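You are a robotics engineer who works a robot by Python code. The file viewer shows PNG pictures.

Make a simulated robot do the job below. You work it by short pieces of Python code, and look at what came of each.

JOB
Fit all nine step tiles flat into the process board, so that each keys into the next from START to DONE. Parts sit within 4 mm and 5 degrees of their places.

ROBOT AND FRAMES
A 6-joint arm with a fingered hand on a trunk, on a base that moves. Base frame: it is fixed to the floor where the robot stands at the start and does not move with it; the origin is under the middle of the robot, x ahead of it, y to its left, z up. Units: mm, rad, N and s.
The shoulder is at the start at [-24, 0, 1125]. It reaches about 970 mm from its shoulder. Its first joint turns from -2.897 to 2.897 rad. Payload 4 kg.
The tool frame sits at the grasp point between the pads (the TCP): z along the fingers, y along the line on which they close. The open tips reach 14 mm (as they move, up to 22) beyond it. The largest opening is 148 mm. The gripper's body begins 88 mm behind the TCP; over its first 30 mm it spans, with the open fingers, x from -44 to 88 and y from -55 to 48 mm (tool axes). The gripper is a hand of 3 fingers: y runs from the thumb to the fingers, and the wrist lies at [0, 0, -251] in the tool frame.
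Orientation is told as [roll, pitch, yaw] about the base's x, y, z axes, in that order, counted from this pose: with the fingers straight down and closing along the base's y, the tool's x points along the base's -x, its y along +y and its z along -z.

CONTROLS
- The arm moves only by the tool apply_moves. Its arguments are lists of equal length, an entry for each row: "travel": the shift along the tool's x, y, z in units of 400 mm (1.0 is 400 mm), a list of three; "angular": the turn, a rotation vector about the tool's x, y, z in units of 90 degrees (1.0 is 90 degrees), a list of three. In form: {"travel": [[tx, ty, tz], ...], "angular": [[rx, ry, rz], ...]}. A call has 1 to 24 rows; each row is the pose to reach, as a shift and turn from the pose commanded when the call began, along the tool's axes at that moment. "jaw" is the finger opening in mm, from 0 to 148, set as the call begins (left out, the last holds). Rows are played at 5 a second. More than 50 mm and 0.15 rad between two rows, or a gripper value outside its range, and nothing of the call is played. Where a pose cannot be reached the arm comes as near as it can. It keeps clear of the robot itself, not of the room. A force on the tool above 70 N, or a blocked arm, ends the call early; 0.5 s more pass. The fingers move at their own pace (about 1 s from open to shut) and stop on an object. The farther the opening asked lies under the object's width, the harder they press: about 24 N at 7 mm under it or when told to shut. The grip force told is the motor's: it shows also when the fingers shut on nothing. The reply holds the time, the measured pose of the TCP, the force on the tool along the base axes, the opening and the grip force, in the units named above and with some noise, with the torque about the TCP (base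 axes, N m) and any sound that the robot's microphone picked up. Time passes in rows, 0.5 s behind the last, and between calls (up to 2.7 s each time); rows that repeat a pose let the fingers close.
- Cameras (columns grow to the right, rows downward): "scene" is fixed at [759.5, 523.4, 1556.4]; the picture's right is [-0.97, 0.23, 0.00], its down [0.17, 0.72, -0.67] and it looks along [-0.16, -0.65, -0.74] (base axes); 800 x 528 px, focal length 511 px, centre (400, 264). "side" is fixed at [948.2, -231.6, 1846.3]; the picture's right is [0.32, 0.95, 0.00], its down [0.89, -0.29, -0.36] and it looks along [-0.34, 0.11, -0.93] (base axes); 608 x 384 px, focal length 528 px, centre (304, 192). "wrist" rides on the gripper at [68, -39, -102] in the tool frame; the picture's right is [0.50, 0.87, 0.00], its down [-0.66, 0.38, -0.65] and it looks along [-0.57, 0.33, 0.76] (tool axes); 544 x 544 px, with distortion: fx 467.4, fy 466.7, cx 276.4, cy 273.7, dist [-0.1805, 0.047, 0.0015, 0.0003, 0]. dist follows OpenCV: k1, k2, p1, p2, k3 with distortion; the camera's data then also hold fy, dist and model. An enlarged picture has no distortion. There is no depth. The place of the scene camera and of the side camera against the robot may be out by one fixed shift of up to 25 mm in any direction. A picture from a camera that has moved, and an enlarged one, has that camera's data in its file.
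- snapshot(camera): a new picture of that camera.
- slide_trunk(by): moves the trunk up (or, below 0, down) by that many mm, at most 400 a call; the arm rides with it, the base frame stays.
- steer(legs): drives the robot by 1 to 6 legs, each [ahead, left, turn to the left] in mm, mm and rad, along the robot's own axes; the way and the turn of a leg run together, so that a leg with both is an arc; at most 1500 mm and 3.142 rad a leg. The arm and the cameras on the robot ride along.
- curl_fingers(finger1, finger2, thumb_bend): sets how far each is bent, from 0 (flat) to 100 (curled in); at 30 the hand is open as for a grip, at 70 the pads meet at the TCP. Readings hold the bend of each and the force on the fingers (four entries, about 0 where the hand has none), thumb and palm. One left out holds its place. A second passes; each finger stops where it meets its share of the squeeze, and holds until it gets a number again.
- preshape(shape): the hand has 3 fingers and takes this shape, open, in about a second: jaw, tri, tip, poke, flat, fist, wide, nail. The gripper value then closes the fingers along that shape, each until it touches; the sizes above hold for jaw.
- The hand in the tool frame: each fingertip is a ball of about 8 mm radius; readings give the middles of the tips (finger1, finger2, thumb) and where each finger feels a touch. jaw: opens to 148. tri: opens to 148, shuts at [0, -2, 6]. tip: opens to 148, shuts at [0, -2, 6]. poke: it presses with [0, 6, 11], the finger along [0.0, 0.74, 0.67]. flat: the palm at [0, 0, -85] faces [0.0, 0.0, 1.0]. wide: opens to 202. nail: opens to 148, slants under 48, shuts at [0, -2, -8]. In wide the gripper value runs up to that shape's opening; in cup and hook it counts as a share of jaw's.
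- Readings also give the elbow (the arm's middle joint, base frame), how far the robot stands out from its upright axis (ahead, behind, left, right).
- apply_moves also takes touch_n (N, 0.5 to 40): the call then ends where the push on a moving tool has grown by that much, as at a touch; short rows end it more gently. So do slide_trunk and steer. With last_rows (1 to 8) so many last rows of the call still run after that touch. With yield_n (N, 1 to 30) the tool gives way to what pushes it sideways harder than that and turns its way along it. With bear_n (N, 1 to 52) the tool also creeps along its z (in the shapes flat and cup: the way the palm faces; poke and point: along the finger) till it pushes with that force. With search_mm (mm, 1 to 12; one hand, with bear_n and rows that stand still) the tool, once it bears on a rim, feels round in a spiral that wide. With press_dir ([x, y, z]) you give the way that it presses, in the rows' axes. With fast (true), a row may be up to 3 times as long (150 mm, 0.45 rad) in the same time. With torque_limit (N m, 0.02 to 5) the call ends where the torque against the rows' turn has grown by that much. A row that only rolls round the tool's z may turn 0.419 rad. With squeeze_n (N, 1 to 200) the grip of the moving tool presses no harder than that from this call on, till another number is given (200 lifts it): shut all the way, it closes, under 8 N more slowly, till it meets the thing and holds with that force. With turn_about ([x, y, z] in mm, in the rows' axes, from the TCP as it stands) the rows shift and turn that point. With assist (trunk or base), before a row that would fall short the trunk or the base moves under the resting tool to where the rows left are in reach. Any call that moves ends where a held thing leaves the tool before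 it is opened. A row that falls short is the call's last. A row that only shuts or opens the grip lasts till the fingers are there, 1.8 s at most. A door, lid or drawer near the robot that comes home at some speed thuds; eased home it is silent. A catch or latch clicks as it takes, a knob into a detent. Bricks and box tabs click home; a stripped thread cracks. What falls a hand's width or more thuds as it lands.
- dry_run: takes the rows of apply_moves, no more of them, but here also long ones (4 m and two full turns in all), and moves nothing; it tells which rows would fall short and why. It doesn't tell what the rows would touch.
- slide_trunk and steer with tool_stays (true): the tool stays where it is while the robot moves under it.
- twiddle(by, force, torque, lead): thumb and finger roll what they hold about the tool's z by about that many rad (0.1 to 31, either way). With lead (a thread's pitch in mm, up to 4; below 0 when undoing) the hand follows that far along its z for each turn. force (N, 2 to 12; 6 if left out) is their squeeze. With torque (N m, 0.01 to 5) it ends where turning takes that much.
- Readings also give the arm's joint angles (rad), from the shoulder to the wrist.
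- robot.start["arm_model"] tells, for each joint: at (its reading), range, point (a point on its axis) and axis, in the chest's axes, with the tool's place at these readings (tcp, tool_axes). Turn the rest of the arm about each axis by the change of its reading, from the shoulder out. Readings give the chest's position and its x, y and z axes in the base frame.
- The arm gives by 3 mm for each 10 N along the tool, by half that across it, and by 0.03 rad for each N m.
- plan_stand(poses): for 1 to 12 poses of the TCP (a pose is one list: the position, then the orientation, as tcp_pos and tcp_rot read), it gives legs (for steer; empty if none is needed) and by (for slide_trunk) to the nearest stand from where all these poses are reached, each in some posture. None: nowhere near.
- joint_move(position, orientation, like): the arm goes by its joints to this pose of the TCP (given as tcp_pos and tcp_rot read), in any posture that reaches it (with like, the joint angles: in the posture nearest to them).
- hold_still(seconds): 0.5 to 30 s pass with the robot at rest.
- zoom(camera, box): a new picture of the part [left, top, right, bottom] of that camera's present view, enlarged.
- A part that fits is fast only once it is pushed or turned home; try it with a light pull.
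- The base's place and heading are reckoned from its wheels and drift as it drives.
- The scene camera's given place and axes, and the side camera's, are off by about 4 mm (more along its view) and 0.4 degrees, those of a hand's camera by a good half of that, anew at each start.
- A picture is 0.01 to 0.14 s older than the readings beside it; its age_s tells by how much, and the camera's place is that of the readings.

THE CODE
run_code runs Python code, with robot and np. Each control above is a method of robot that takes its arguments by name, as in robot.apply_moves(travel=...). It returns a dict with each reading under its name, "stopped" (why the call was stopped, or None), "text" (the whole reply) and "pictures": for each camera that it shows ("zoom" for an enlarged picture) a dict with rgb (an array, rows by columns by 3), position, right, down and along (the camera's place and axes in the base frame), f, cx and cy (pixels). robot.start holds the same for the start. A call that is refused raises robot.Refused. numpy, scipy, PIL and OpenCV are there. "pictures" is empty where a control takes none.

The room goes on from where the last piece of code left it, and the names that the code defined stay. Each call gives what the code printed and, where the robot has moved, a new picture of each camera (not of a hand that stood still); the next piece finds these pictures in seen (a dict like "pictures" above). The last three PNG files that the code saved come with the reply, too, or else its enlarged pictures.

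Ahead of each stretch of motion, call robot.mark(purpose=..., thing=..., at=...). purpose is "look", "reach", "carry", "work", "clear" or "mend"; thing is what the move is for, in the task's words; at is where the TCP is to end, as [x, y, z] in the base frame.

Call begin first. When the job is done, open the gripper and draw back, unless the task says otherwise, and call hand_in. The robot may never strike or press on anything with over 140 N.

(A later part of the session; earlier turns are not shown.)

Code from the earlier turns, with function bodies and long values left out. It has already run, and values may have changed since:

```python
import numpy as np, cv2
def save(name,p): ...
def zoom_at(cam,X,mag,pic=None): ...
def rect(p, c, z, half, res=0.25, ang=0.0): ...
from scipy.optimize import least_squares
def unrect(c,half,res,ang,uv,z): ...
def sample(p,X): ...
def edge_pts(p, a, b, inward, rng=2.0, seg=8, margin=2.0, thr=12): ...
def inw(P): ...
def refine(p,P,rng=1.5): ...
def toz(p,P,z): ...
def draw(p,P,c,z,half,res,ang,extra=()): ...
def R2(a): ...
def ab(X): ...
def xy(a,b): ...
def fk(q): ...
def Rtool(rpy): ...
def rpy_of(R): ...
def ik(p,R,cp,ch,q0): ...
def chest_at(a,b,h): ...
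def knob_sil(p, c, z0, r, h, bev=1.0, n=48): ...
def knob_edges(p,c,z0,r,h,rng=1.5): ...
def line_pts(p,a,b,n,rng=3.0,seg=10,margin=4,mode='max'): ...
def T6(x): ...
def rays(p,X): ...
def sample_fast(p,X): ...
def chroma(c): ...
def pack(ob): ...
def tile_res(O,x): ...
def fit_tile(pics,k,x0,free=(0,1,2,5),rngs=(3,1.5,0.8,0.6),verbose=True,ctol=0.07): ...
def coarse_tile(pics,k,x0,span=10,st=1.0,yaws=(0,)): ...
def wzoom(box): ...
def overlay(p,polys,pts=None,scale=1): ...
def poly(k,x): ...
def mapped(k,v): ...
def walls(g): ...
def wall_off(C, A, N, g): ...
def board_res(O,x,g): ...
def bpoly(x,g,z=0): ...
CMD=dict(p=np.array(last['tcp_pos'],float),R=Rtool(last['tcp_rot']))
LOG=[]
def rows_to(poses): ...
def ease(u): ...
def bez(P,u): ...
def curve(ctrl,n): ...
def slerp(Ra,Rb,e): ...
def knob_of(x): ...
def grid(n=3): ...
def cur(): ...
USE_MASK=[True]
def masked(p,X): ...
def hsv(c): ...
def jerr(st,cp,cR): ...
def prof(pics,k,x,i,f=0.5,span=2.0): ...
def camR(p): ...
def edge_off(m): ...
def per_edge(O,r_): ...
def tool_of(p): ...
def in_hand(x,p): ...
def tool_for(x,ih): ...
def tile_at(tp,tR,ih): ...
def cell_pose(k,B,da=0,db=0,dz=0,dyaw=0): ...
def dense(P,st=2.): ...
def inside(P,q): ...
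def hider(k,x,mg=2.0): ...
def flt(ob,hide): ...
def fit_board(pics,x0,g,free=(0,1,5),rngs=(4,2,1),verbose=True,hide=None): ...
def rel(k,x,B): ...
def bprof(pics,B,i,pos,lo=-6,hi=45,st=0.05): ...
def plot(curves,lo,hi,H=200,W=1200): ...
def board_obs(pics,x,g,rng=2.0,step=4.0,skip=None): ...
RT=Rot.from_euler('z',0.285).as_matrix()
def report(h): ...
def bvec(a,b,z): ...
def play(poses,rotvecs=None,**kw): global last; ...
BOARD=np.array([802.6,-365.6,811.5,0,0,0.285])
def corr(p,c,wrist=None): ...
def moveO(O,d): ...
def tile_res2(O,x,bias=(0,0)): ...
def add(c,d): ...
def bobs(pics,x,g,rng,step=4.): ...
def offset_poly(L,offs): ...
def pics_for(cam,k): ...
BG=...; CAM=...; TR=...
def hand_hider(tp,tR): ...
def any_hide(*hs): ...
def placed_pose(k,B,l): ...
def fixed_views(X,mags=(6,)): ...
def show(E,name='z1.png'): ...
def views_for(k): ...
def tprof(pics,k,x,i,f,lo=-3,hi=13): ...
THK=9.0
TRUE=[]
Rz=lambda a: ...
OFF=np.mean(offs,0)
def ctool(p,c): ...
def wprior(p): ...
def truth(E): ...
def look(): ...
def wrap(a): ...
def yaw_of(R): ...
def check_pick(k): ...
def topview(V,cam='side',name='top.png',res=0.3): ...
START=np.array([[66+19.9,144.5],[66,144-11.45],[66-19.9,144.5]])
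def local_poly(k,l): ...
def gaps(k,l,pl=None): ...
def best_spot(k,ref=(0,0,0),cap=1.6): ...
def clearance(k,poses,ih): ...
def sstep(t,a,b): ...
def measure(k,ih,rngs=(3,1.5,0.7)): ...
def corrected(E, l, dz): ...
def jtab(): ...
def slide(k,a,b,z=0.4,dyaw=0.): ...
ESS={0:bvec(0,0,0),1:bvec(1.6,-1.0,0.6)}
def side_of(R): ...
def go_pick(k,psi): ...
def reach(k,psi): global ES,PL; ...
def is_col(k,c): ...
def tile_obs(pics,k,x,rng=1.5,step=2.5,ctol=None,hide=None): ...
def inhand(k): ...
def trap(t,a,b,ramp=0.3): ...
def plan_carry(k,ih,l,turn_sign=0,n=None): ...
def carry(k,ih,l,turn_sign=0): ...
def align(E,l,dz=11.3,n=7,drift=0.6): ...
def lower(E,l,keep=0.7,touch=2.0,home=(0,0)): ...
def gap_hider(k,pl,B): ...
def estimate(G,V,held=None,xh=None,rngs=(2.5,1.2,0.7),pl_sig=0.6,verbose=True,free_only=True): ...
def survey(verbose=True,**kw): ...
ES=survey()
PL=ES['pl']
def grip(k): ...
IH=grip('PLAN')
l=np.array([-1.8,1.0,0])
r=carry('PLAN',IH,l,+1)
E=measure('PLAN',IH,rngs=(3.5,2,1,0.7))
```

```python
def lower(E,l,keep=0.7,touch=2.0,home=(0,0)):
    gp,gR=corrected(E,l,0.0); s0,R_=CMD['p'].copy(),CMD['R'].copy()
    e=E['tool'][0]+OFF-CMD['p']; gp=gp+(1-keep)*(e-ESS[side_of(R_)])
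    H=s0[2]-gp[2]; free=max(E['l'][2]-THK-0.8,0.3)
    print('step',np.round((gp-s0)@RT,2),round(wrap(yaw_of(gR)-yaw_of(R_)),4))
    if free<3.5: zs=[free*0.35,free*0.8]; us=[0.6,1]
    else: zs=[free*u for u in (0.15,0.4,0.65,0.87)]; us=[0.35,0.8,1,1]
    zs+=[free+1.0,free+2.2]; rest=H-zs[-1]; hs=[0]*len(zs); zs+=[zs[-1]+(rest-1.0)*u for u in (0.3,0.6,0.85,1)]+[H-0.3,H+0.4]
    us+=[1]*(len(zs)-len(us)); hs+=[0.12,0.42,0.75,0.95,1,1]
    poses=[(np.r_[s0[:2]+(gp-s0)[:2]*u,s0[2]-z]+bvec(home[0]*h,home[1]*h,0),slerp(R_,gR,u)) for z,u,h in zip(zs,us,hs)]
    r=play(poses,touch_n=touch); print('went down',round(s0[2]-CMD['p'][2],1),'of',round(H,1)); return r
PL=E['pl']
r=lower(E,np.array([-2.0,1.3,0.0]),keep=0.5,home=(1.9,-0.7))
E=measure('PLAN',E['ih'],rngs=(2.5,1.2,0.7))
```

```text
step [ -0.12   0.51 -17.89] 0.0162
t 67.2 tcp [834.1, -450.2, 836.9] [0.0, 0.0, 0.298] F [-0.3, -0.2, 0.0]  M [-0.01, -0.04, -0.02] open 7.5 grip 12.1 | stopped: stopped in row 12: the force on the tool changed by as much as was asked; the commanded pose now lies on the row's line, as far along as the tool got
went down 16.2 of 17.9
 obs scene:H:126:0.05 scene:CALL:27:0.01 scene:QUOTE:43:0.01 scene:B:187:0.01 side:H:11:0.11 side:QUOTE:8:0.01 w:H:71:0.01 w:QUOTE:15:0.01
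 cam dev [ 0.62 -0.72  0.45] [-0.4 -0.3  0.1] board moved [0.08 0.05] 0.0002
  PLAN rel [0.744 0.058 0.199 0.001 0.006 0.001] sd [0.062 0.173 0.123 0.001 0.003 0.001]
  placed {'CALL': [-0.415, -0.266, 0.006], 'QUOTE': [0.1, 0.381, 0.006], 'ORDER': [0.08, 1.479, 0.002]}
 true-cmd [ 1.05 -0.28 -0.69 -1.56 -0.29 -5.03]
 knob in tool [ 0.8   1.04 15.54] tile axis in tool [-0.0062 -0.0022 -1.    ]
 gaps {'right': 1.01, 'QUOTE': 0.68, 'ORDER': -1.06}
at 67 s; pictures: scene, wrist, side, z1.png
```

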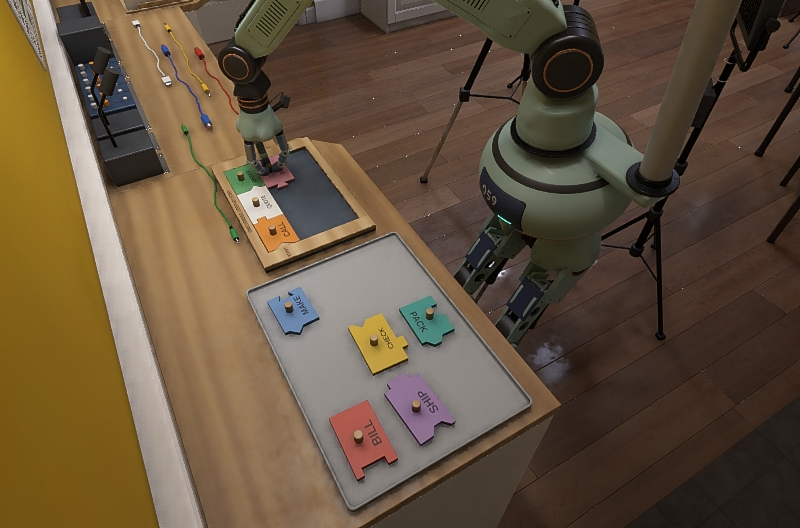

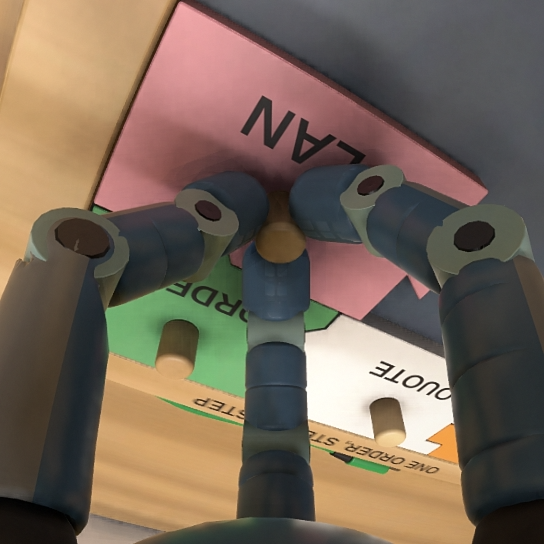

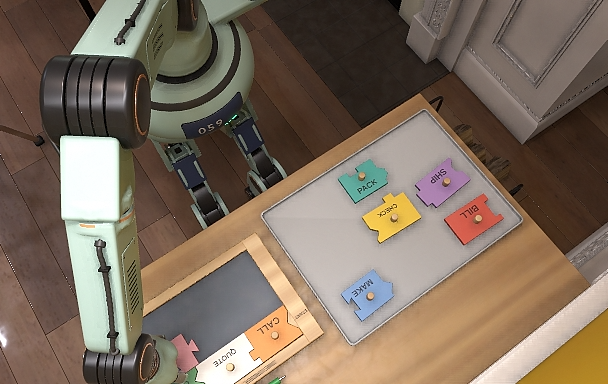

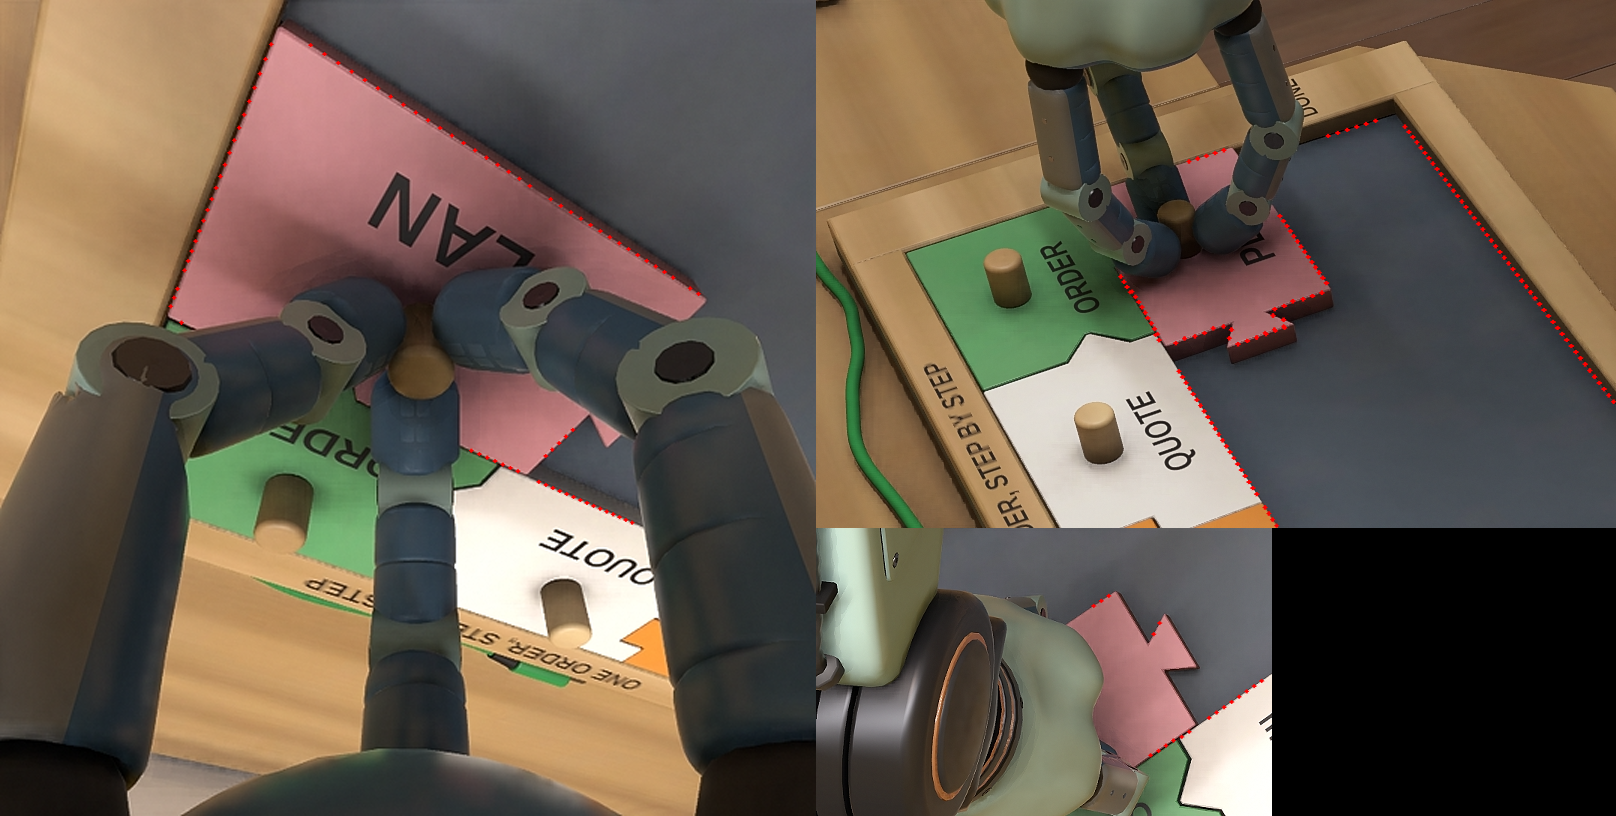

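```python
PL=E['pl']; PL['ORDER']=np.array([0.4,0.4,0.002])
r=slide('PLAN',-0.9,-0.1,0.1)
E=measure('PLAN',E['ih'],rngs=(2,1.2,0.7))
```

```text
t 67.9 tcp [834.1, -450.2, 836.9] [0.0, 0.0, 0.298] F [-1.1, -0.3, 0.4]  M [0.01, -0.02, 0.05] open 7.5 grip 11.5 | stopped: None
 obs scene:H:126:0.06 scene:CALL:27:0.01 scene:QUOTE:43:0.01 scene:B:187:0.01 side:H:11:0.13 side:QUOTE:8:0.01 w:H:71:0.01 w:QUOTE:14:0.01
 cam dev [ 0.61 -0.72  0.49] [-0.4 -0.4  0.1] board moved [0.08 0.05] 0.0002
  PLAN rel [0.739 0.047 0.206 0.001 0.005 0.001] sd [0.062 0.175 0.124 0.001 0.003 0.001]
  placed {'CALL': [-0.415, -0.266, 0.006], 'QUOTE': [0.101, 0.381, 0.006], 'ORDER': [0.4, 0.4, 0.002]}
 true-cmd [ 1.94 -0.19 -0.76 -1.6  -0.23 -5.02]
 knob in tool [ 0.79  1.04 15.57] tile axis in tool [-0.0054 -0.0022 -1.    ]
 gaps {'right': 1.0, 'QUOTE': 0.68, 'ORDER': -0.04}
at 68 s; pictures: scene, wrist, side, z1.png
```

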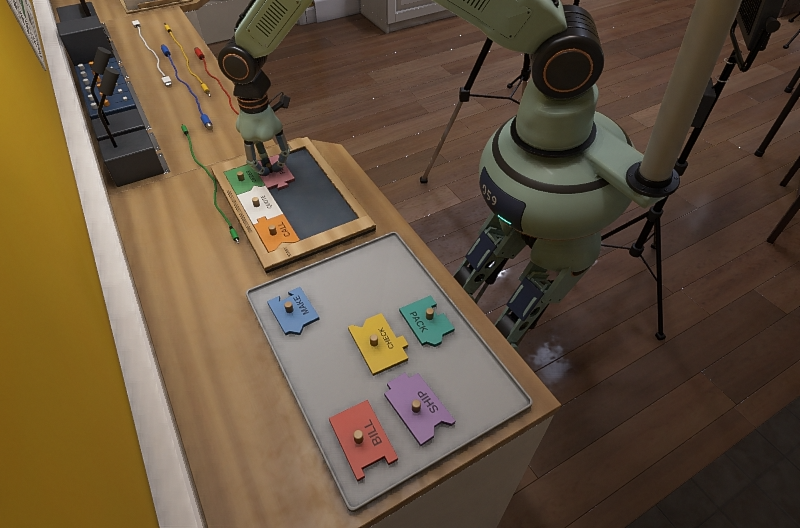

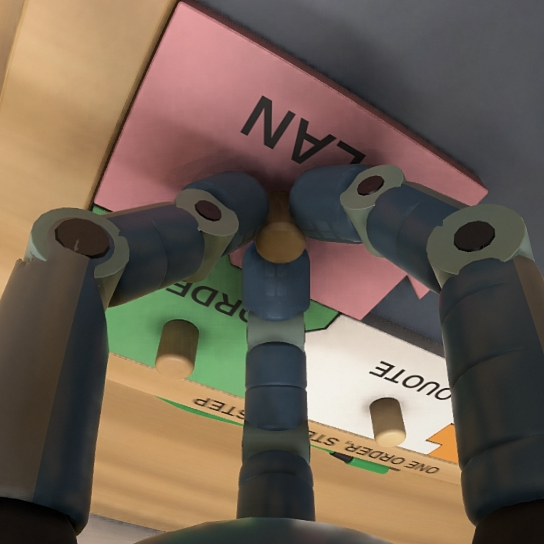

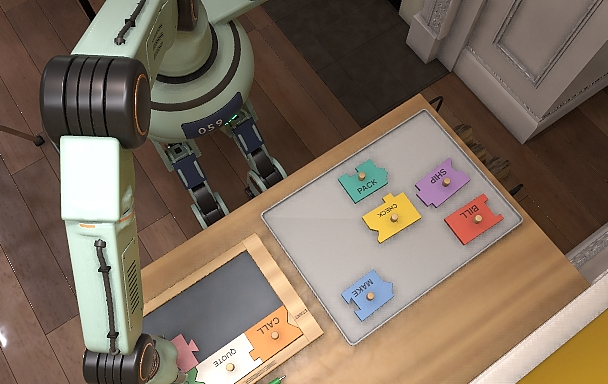

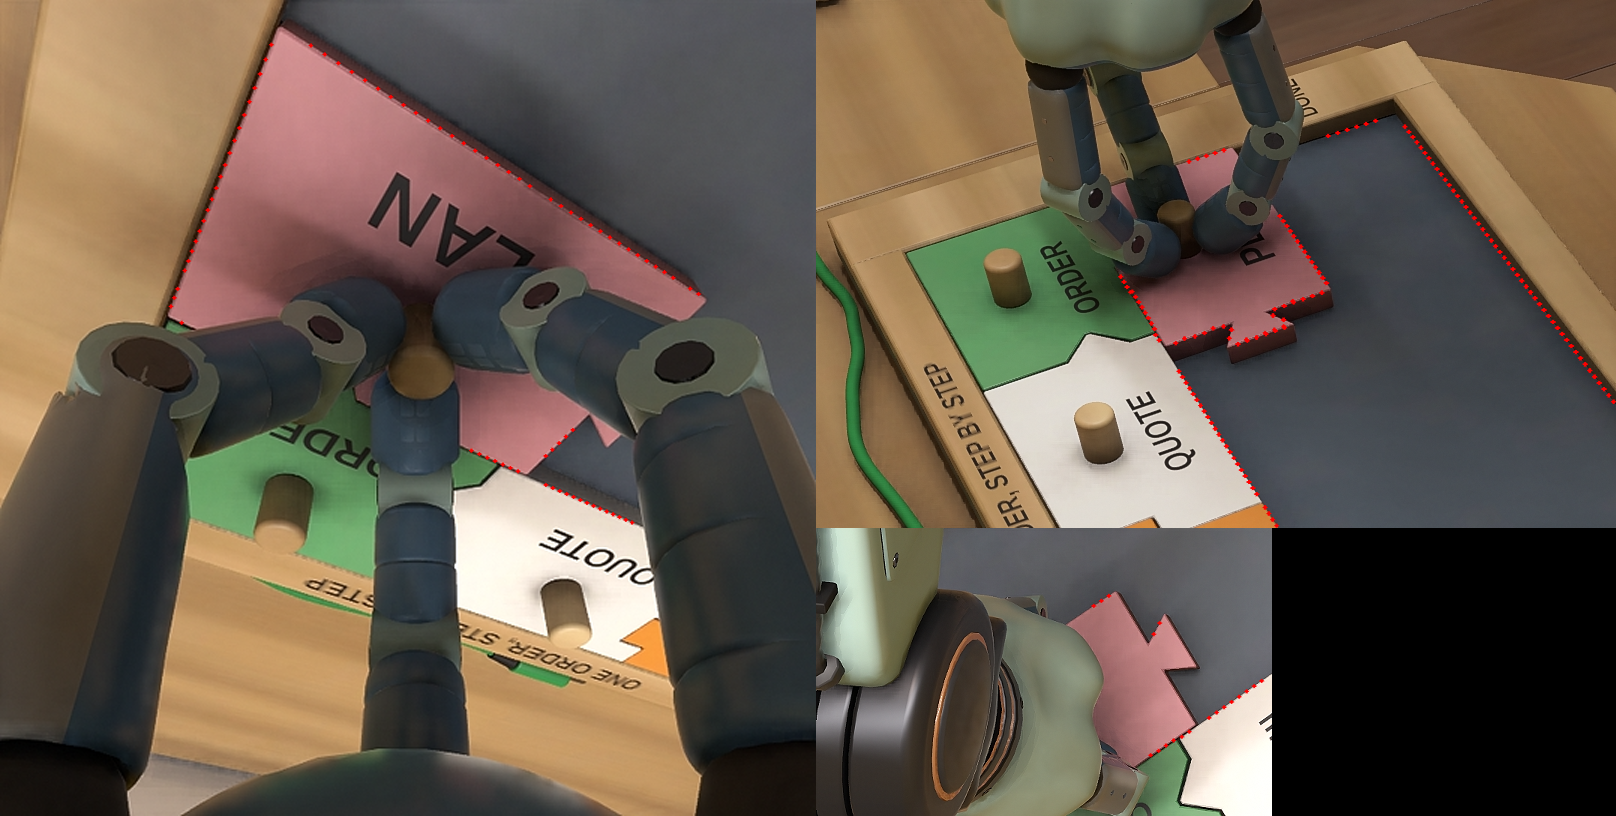

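```python
PL=E['pl']; PL['PLAN']=E['l'][[0,1,5]]
l=best_spot('MAKE',(0,0,0))
for da in np.arange(-1,1.3,0.25): print(da,[min(gaps('MAKE',[da,db,l[2]]).values()) for db in (-0.8,-0.4,0,0.4,0.8,1.2,1.6)])
jtab()
```

```text
best [0.276 0.344 0.009] {'QUOTE': 0.7, 'PLAN': 0.72}
-1.0 [-0.09, -0.04, -0.23, -0.42, -0.62, -0.81, -1.01]
-0.75 [-0.09, 0.18, -0.01, -0.21, -0.4, -0.59, -0.79]
-0.5 [-0.09, 0.31, 0.21, 0.01, -0.18, -0.38, -0.57]
-0.25 [-0.09, 0.31, 0.43, 0.23, 0.04, -0.16, -0.35]
0.0 [-0.09, 0.31, 0.64, 0.45, 0.26, 0.06, -0.13]
0.25 [-0.05, 0.3, 0.7, 0.67, 0.47, 0.28, 0.09]
0.5 [-0.1, 0.3, 0.48, 0.48, 0.47, 0.47, 0.3]
0.75 [-0.1, 0.23, 0.23, 0.23, 0.22, 0.22, 0.2]
1.0 [-0.1, -0.02, -0.02, -0.02, -0.03, -0.03, -0.03]
1.25 [-0.27, -0.27, -0.27, -0.27, -0.28, -0.28, -0.28]
18.8 e [0.18 0.02 0.17] [-1.1 -1.8 -2. ] qc [  269.2   763.9  1570.3    56.    680.4 -1869.7] true-c [-0.4 -1.   1.5 -0.9 -2.5  3. ] read-true [ 2.2 -1.9  6.3  0.9 -2.8 -1.3]
19.5 e [-0.18 -0.02 -0.17] [-1.2 -0.7  2.6] qc [  265.2   765.5  1565.8    55.    683.1 -1868.9] true-c [-0.3 -0.5  1.8 -1.5 -2.4 -1.1] read-true [ 2.1 -4.   8.4  0.5 -3.7 -1. ]
31.4 e [-0.28 -0.73  0.25] [ 0.5 -2.5  4.3] qc [ 420.7  813.2 1422.1   76.4  786.6 1061. ] true-c [ 2.  -1.4  2.3  2.6 -2.8 -8.2] read-true [-0.6 -6.9 15.6 -0.  -8.8  1.2]
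32.1 e [ 0.8   0.11 -0.08] [ 0.5 -0.6  4.7] qc [ 419.4  817.7 1422.2   76.5  782.  1080.4] true-c [-0.4  1.4 -2.9  0.9  1.2 -4.8] read-true [  0.   -7.1  16.7   1.6 -10.1  -0.7]
34.5 e [ 1.8  -0.88  0.54] [ 0.  -2.5  4.8] qc [ 419.3  837.9 1421.1   78.   762.9 1077.7] true-c [ 0.6  2.2 -6.8  1.4  2.5 -6.2] read-true [-0.9 -7.1 14.8 -0.4 -9.4  0.5]
35.4 e [ 1.57 -1.37  0.9 ] [ 0.1 -1.9  4.7] qc [ 416.6  834.8 1425.9   77.7  761.1 1080.5] true-c [ 1.5  1.8 -7.3  1.2  3.9 -6.8] read-true [-1.1 -7.6 16.4  0.1 -9.  -0.8]
48.4 e [ 0.8  -0.34  1.17] [ 2.  -0.7 -2.1] qc [ 565.7  925.6 1187.    89.3  918.9  952.7] true-c [ 0.7  0.8 -5.6  2.3  5.4  0.4] read-true [ 0.6 -8.4 19.6 -0.6 -9.3 -2.1]
49.9 e [ 1.28 -1.04 -0.  ] [ 2.1 -0.3 -2.2] qc [ 563.3  941.7 1169.4   88.9  920.1  955.2] true-c [  1.1   5.3 -11.2   2.1   7.    0.2] read-true [  0.6 -10.   19.8  -0.  -11.1  -0.5]
52.1 e [ 1.38 -0.51  0.75] [3.3 0.9 2.6] qc [ 561.4  961.  1165.1   89.7  905.1  961.3] true-c [  0.5   4.5 -12.3   2.3  10.4  -3.9] read-true [  0.1 -10.5  23.2   1.  -13.4  -1.3]
64.0 e [0.76 0.08 1.66] [-0.1 -0.1 -4.4] qc [  616.4   796.9  1470.2   110.2   769.1 -2268.7] true-c [-0.7 -1.9 -2.2 -0.5  3.9  5.7] read-true [ 2.2 -4.   9.   0.4 -3.  -2.1]
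67.2 e [ 1.05 -0.28 -0.69] [-1.6 -0.3 -5. ] qc [  612.9   829.4  1459.    112.1   747.7 -2284.4] true-c [-1.2  2.7 -3.7 -1.8 -0.4  7.6] read-true [ 2.4 -3.1  8.6  1.6 -3.3 -4.2]
67.9 e [ 1.94 -0.19 -0.76] [-1.6 -0.2 -5. ] qc [  613.9   827.8  1462.2   112.5   746.1 -2285.8] true-c [-2.2  4.2 -6.9 -2.3  1.3  9.1] read-true [ 2.4 -3.   8.6  1.8 -3.4 -4.3]
at 68 s; pictures: none, as the robot has not moved
```

```python
s0,R_=CMD['p'].copy(),CMD['R'].copy(); robot.mark(purpose='work',thing='step tile PLAN',at=(s0+bvec(-0.45,-0.1,0.3)).tolist())
r=play([(s0+bvec(-0.45*u,-0.1*u,0.3*u),R_) for u in (0.4,0.7,0.9,1)])
E=measure('PLAN',E['ih'],rngs=(2,1.2,0.7))
PL=E['pl']; PL['PLAN']=E['l'][[0,1,5]]; l=best_spot('MAKE',(0,0,0))
```

```text
t 69.1 tcp [833.1, -450.1, 836.7] [0.0, 0.0, 0.298] F [0.3, -0.2, -0.3]  M [-0.02, -0.02, 0.0] open 7.5 grip 12.3 | stopped: None
 obs scene:H:126:0.07 scene:CALL:27:0.01 scene:QUOTE:43:0.01 scene:B:187:0.01 side:H:11:0.13 side:QUOTE:8:0.00 w:H:71:0.02 w:QUOTE:14:0.00
 cam dev [ 0.88 -0.38  0.25] [-0.2 -0.6 -0.7] board moved [0.08 0.05] 0.0002
  PLAN rel [-0.424  0.205  0.403  0.001  0.008 -0.007] sd [0.062 0.177 0.122 0.001 0.003 0.001]
  placed {'CALL': [-0.414, -0.266, 0.006], 'QUOTE': [0.101, 0.381, 0.006], 'ORDER': [0.4, 0.4, 0.002], 'PLAN': [0.739, 0.047, 0.001]}
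 true-cmd [ 1.24  0.04 -0.85 -0.77  1.03 -4.09]
 knob in tool [ 0.79  1.01 15.6 ] tile axis in tool [-0.0073 -0.0015 -1.    ]
 gaps {'right': 0.98, 'QUOTE': 1.42, 'ORDER': 0.63}
best [-0.003  0.545  0.004] {'QUOTE': 1.03, 'PLAN': 0.88}
at 69 s; pictures: scene, wrist, side, z1.png
```

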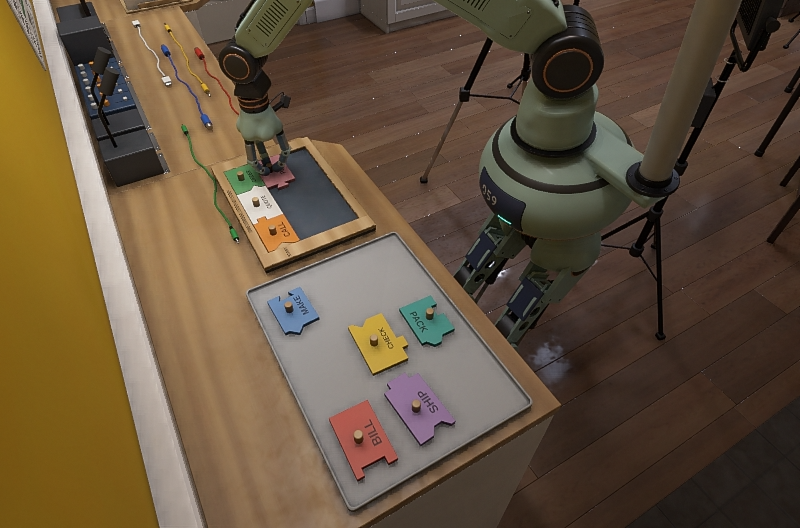

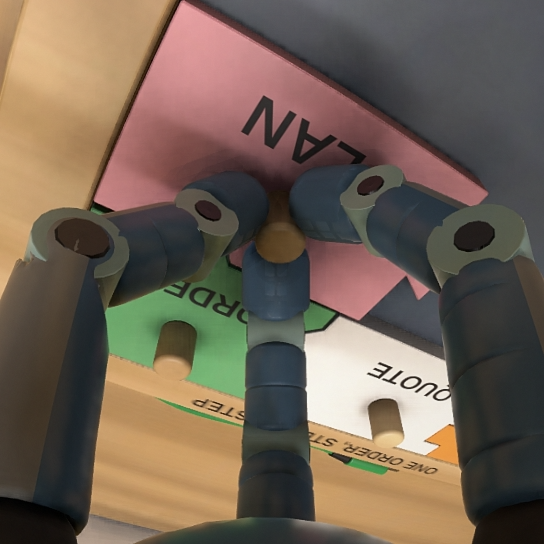

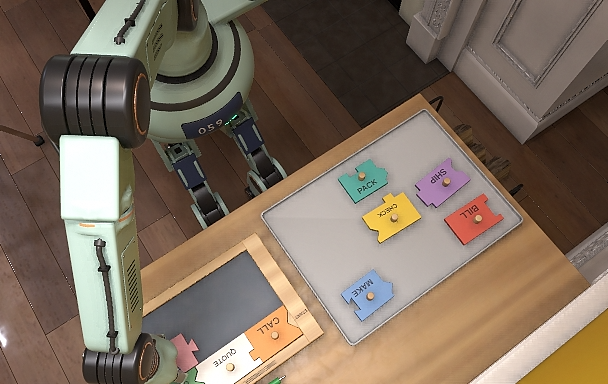

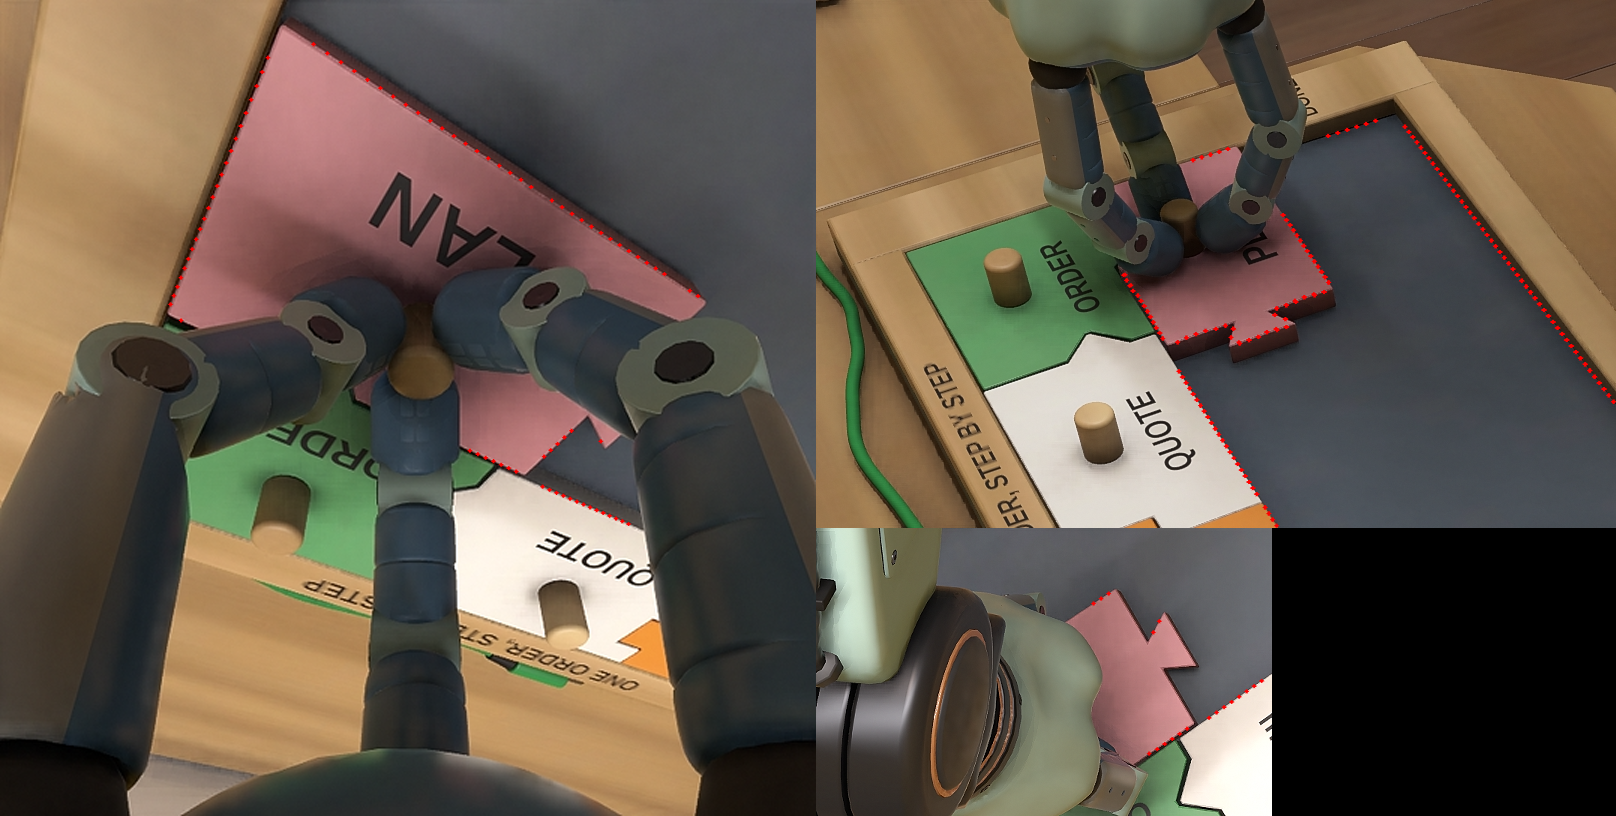

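```python
ESS[0]=bvec(0.7,-0.1,-0.2)
reach('MAKE',0.)
PL=ES['pl']; l=best_spot('MAKE',(0,0,0))
```

```text
rows 21 least finger-knob gap 8.2 max step 37.5
every row is in reach
t 74.6 tcp [830.6, -51.8, 829.0] [-0.001, -0.002, 0.321] F [-0.1, -0.2, 0.0]  M [-0.01, -0.03, 0.02] open 36.2 grip 0.1 | stopped: None
[-0.079, 0.819, 0.0, 1.463, -0.019, 0.726, -1.52] [0.1, 0.0, 0.1, 0.0, 0.1, 0.0]
MAKE [825.29 -58.21 813.62] [0.     0.     0.3202] n 61 edges 9 med 0.056 p80 0.138
 knob in tool (wrist cam) [ 0.19 -0.09 16.03] tile diff [ 0.211 -0.607 -0.001] cam-cmd [ 0.58 -0.59 -0.59]
 obs side:CALL:64:0.03 side:QUOTE:10:0.01 side:PLAN:84:0.03 side:B:151:0.07 scene:B:245:0.04
 cam dev [0. 0. 0.] [0. 0. 0.] board moved [0.02 0.01] -0.0002
  placed {'CALL': [-0.271, -0.265, 0.008], 'QUOTE': [0.148, 0.381, 0.006], 'ORDER': [0.4, 0.4, 0.002], 'PLAN': [0.735, -0.1, -0.006]}
best [0.532 0.213 0.009] {'QUOTE': 0.52, 'PLAN': 0.54}
at 75 s; pictures: scene, wrist, side, top.png
```

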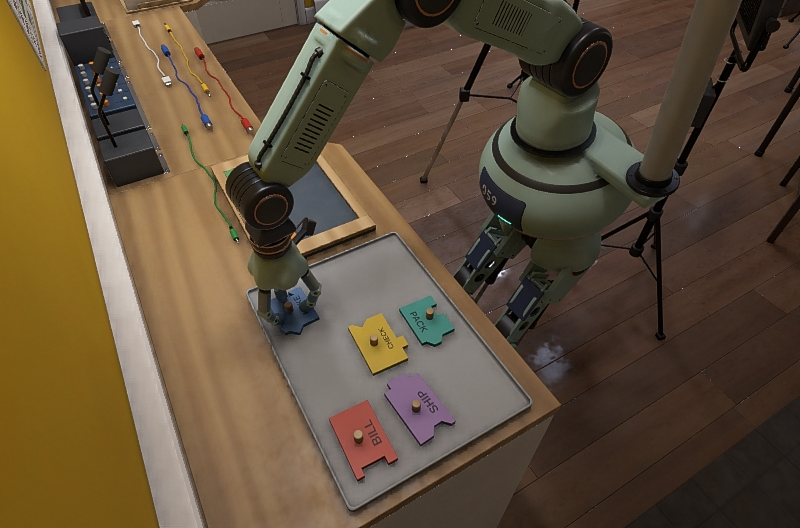

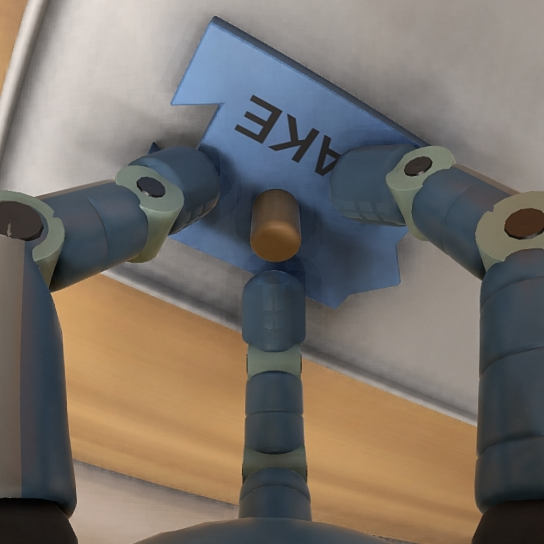

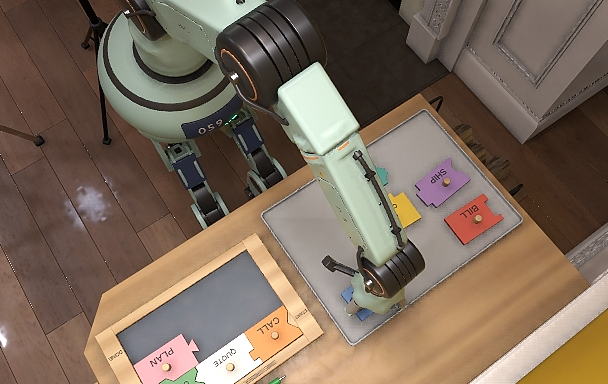

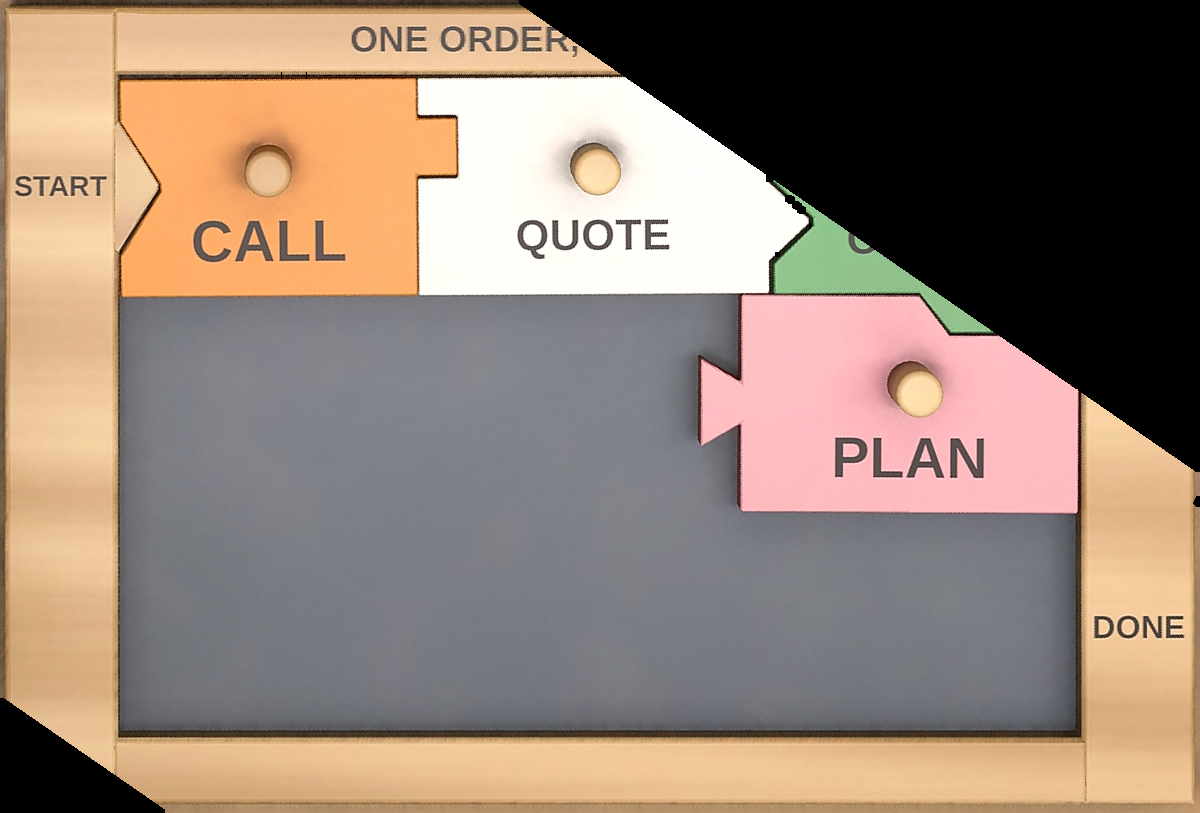

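```python
IH=grip('MAKE')
kt=IH[0]+IH[1]@np.array([6.,0,0]); assert np.linalg.norm(kt[:2])<3.5 and 13<kt[2]<18
l=np.array([0.45,0.3,0.008]); r=carry('MAKE',IH,l); print(r['joint angles'])
E=measure('MAKE',IH,rngs=(3.5,2,1,0.7))
```

```text
t 76.1 tcp [830.6, -51.8, 828.7] [-0.001, -0.002, 0.321] F [0.1, -0.3, -0.4] [-0.18, 0.16, 0.27] M [0.04, 0.02, -0.01] open 10.0 grip 21.8 | stopped: None
[[11.2, 5.8, 5.5], [-9.6, 5.2, 5.5], [0.2, -12.3, 4.9]] [14.2, 14.6, 0.1, 0.1, 14.3, 0.0]
56 [(0, 3, -0.08), (1, 7, 0.02), (2, 4, 0.03), (4, 4, -0.11), (5, 7, -0.02), (6, 29, -0.02), (7, 1, 0.22), (9, 4, 0.37), (10, 1, 0.01)]
 knob in tool [ 0.92 -0.05 14.96] tile diff [-0.556 -0.64   0.862 -0.027]
rows 15 turn 0.001 max step 36.3 max turn 0.0 clear [99, 99, 99, 99, 99, 36, 36, 18, 18, 18, 33, 26, 18, 11, 8]
every row is in reach
t 79.4 tcp [811.7, -360.2, 850.0] [-0.001, -0.002, 0.321] F [1.0, 0.6, -1.0]  M [0.03, 0.0, -0.02] open 10.4 grip 22.7 | stopped: None
[0.471, 0.698, 0.0, 1.676, 0.099, 0.649, -2.159]
 obs scene:H:103:0.06 scene:CALL:48:0.01 scene:QUOTE:8:0.02 scene:PLAN:22:0.03 scene:B:219:0.01 side:CALL:8:0.32 side:QUOTE:3:0.06 w:H:45:0.02 w:CALL:14:0.01 w:PLAN:7:0.02
 cam dev [ 0.96 -0.23  0.17] [ 0.  -0.8 -0.4] board moved [0.08 0.06] 0.0001
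  MAKE rel [ 3.114  0.822 16.255 -0.009  0.01   0.007] sd [0.067 0.186 0.145 0.002 0.003 0.002]
  placed {'CALL': [-0.427, -0.266, 0.006], 'QUOTE': [0.107, 0.381, 0.006], 'ORDER': [0.4, 0.4, 0.002], 'PLAN': [0.635, 0.697, -0.009]}
 true-cmd [ 3.71  0.22 -1.71 -2.66 -2.98  0.59]
 knob in tool [ 1.16  0.25 14.26] tile axis in tool [-0.0131  0.0058 -0.9999]
 gaps {'QUOTE': -2.03, 'PLAN': -0.69}
at 79 s; pictures: scene, wrist, side, z1.png
```

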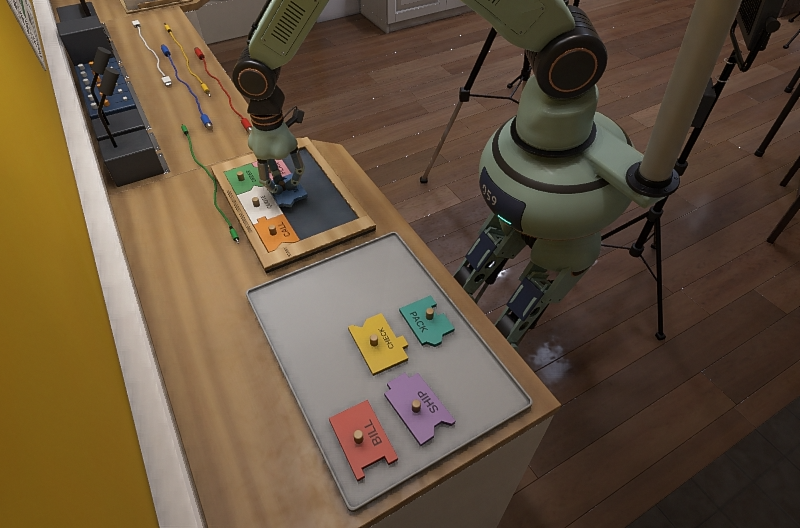

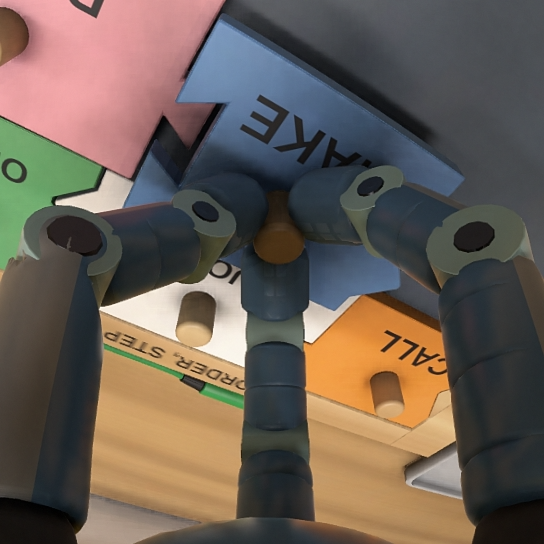

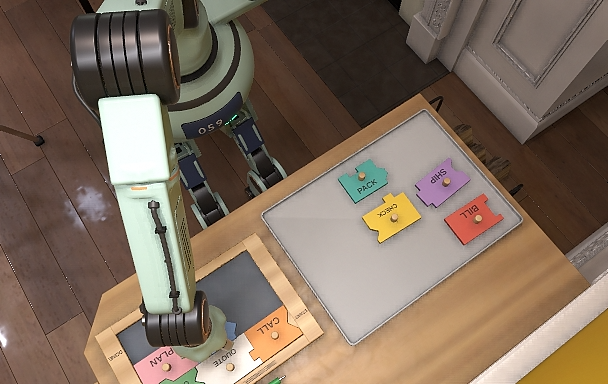

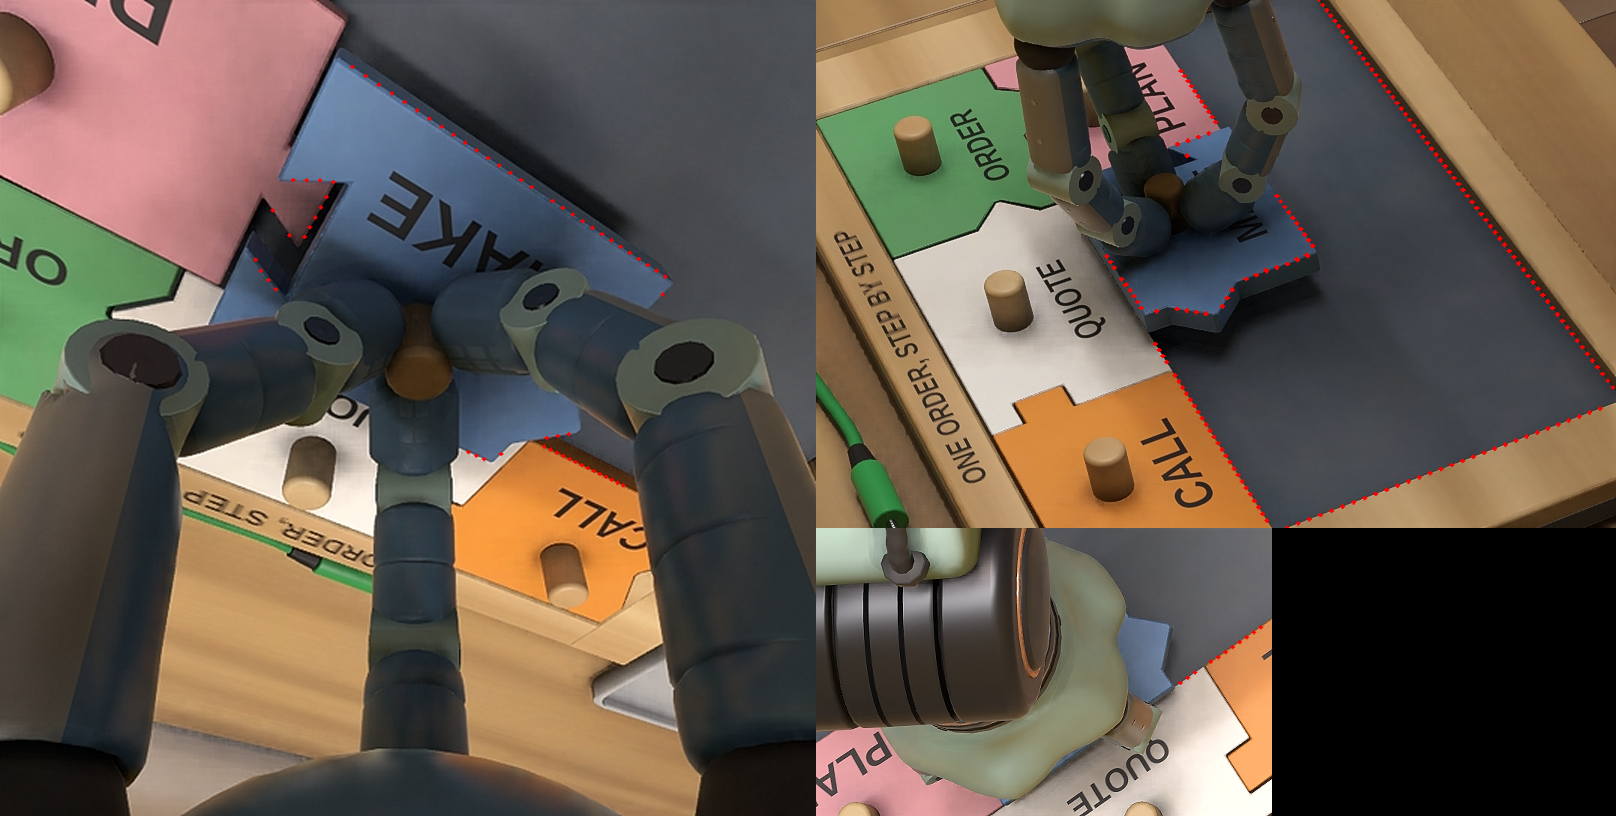

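```python
def rtab(n=30):
    for t,cp,cR,tp,tR,q,x in TRUE[-n:]:
        lg=[l_ for l_ in LOG if l_[0]==t][0]
        print(t,'ab',np.round(ab(cp)),'side',side_of(cR),'true-cmd',np.round((tp+OFF-cp)@RT,2),'read-cmd',np.round((np.array(lg[3])-cp)@RT,2),'read-true',np.round((np.array(lg[3])-tp-OFF)@RT,2))
rtab()
for l_ in LOG: print(l_[0],np.round(ab(l_[1])),round(l_[1][2],1),np.round((np.array(l_[3])-l_[1])@RT,1))
za=wzoom([110,20,260,170]); zb=wzoom([120,90,240,210])
save('z1.png',np.hstack([overlay(corr(p,E['cw']),[poly('MAKE',E['x']),poly('PLAN',placed_pose('PLAN',E['B'],PL['PLAN']))]) for p in (za,zb)]))
save('z2.png',np.hstack([za['rgb'],zb['rgb']]))
```

```text
18.8 ab [ 740. -477.] side 0 true-cmd [0.18 0.02 0.17] read-cmd [-0.18  0.19  0.1 ] read-true [-0.37  0.17 -0.07]
19.5 ab [ 742. -475.] side 0 true-cmd [-0.18 -0.02 -0.17] read-cmd [-2.53 -0.34  0.5 ] read-true [-2.35 -0.33  0.67]
31.4 ab [ 742. -570.] side 1 true-cmd [-0.28 -0.73  0.25] read-cmd [-2.99  1.84  1.66] read-true [-2.71  2.57  1.41]
32.1 ab [ 742. -569.] side 1 true-cmd [ 0.8   0.11 -0.08] read-cmd [-2.17  1.25  0.58] read-true [-2.97  1.14  0.66]
34.5 ab [ 741. -569.] side 1 true-cmd [ 1.8  -0.88  0.54] read-cmd [-0.68  0.22  0.7 ] read-true [-2.48  1.1   0.16]
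35.4 ab [ 741. -568.] side 1 true-cmd [ 1.57 -1.37  0.9 ] read-cmd [-0.51  0.    1.7 ] read-true [-2.08  1.37  0.8 ]
48.4 ab [ 738. -669.] side 1 true-cmd [ 0.8  -0.34  1.17] read-cmd [-1.69 -0.04  0.62] read-true [-2.49  0.3  -0.55]
49.9 ab [ 741. -670.] side 1 true-cmd [ 1.28 -1.04 -0.  ] read-cmd [-1.58  0.6   0.52] read-true [-2.86  1.64  0.52]
52.1 ab [ 742. -669.] side 1 true-cmd [ 1.38 -0.51  0.75] read-cmd [-1.09  0.69  1.09] read-true [-2.47  1.2   0.34]
64.0 ab [ 676. -665.] side 0 true-cmd [0.76 0.08 1.66] read-cmd [-1.87 -0.33  2.32] read-true [-2.63 -0.41  0.67]
67.2 ab [ 678. -665.] side 0 true-cmd [ 1.05 -0.28 -0.69] read-cmd [-1.84  0.38  0.  ] read-true [-2.89  0.65  0.69]
67.9 ab [ 677. -665.] side 0 true-cmd [ 1.94 -0.19 -0.76] read-cmd [-0.94  0.48 -0.1 ] read-true [-2.88  0.66  0.66]
69.1 ab [ 676. -665.] side 0 true-cmd [ 1.24  0.04 -0.85] read-cmd [-1.42  0.95 -0.6 ] read-true [-2.66  0.91  0.25]
79.4 ab [ 677. -572.] side 0 true-cmd [ 3.71  0.22 -1.71] read-cmd [ 1.96 -0.11 -2.66] read-true [-1.74 -0.32 -0.95]
10.1 [ 685. -284.] 860.7 [-0.5  1.4  0.4]
11.9 [ 684. -283.] 827.9 [ 0.1 -1.6  0. ]
13.6 [ 684. -283.] 827.9 [-0.1 -1.6  0. ]
16.6 [ 741. -477.] 849.4 [-1.9 -0.9  1.2]
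18.8 [ 740. -477.] 835.2 [0. 0. 0.]
19.5 [ 742. -475.] 835.2 [-2.5 -0.3  0.5]
25.0 [ 772. -145.] 829.0 [ 0.3 -0.4  0.7]
26.5 [ 772. -145.] 829.0 [ 0.3 -0.4  0.6]
31.4 [ 742. -570.] 848.8 [-3.   1.8  1.7]
32.1 [ 742. -569.] 846.1 [-2.2  1.3  0.6]
34.5 [ 741. -569.] 834.4 [-0.7  0.2  0.7]
35.4 [ 741. -568.] 834.9 [-0.5  0.   1.7]
41.3 [586. -10.] 828.6 [0.2 0.2 1.2]
43.1 [586. -10.] 828.6 [ 0.1 -0.1  1.3]
48.4 [ 738. -669.] 852.0 [-1.7 -0.   0.6]
49.9 [ 741. -670.] 846.8 [-1.6  0.6  0.5]
52.1 [ 742. -669.] 835.6 [-1.1  0.7  1.1]
57.4 [ 575. -282.] 828.6 [-0.7  1.  -0.6]
58.9 [ 575. -282.] 828.6 [-0.6  1.1 -0.5]
64.0 [ 676. -665.] 853.1 [-1.9 -0.3  2.3]
67.2 [ 678. -665.] 836.9 [-1.8  0.4  0. ]
67.9 [ 677. -665.] 837.0 [-0.9  0.5 -0.1]
69.1 [ 676. -665.] 837.3 [-1.4  1.  -0.6]
74.6 [ 784. -281.] 829.1 [-0.3  0.5 -0.1]
76.1 [ 784. -281.] 829.1 [-0.3  0.5 -0.4]
79.4 [ 677. -572.] 852.7 [ 2.  -0.1 -2.7]
at 79 s; pictures: z1.png, z2.png
```

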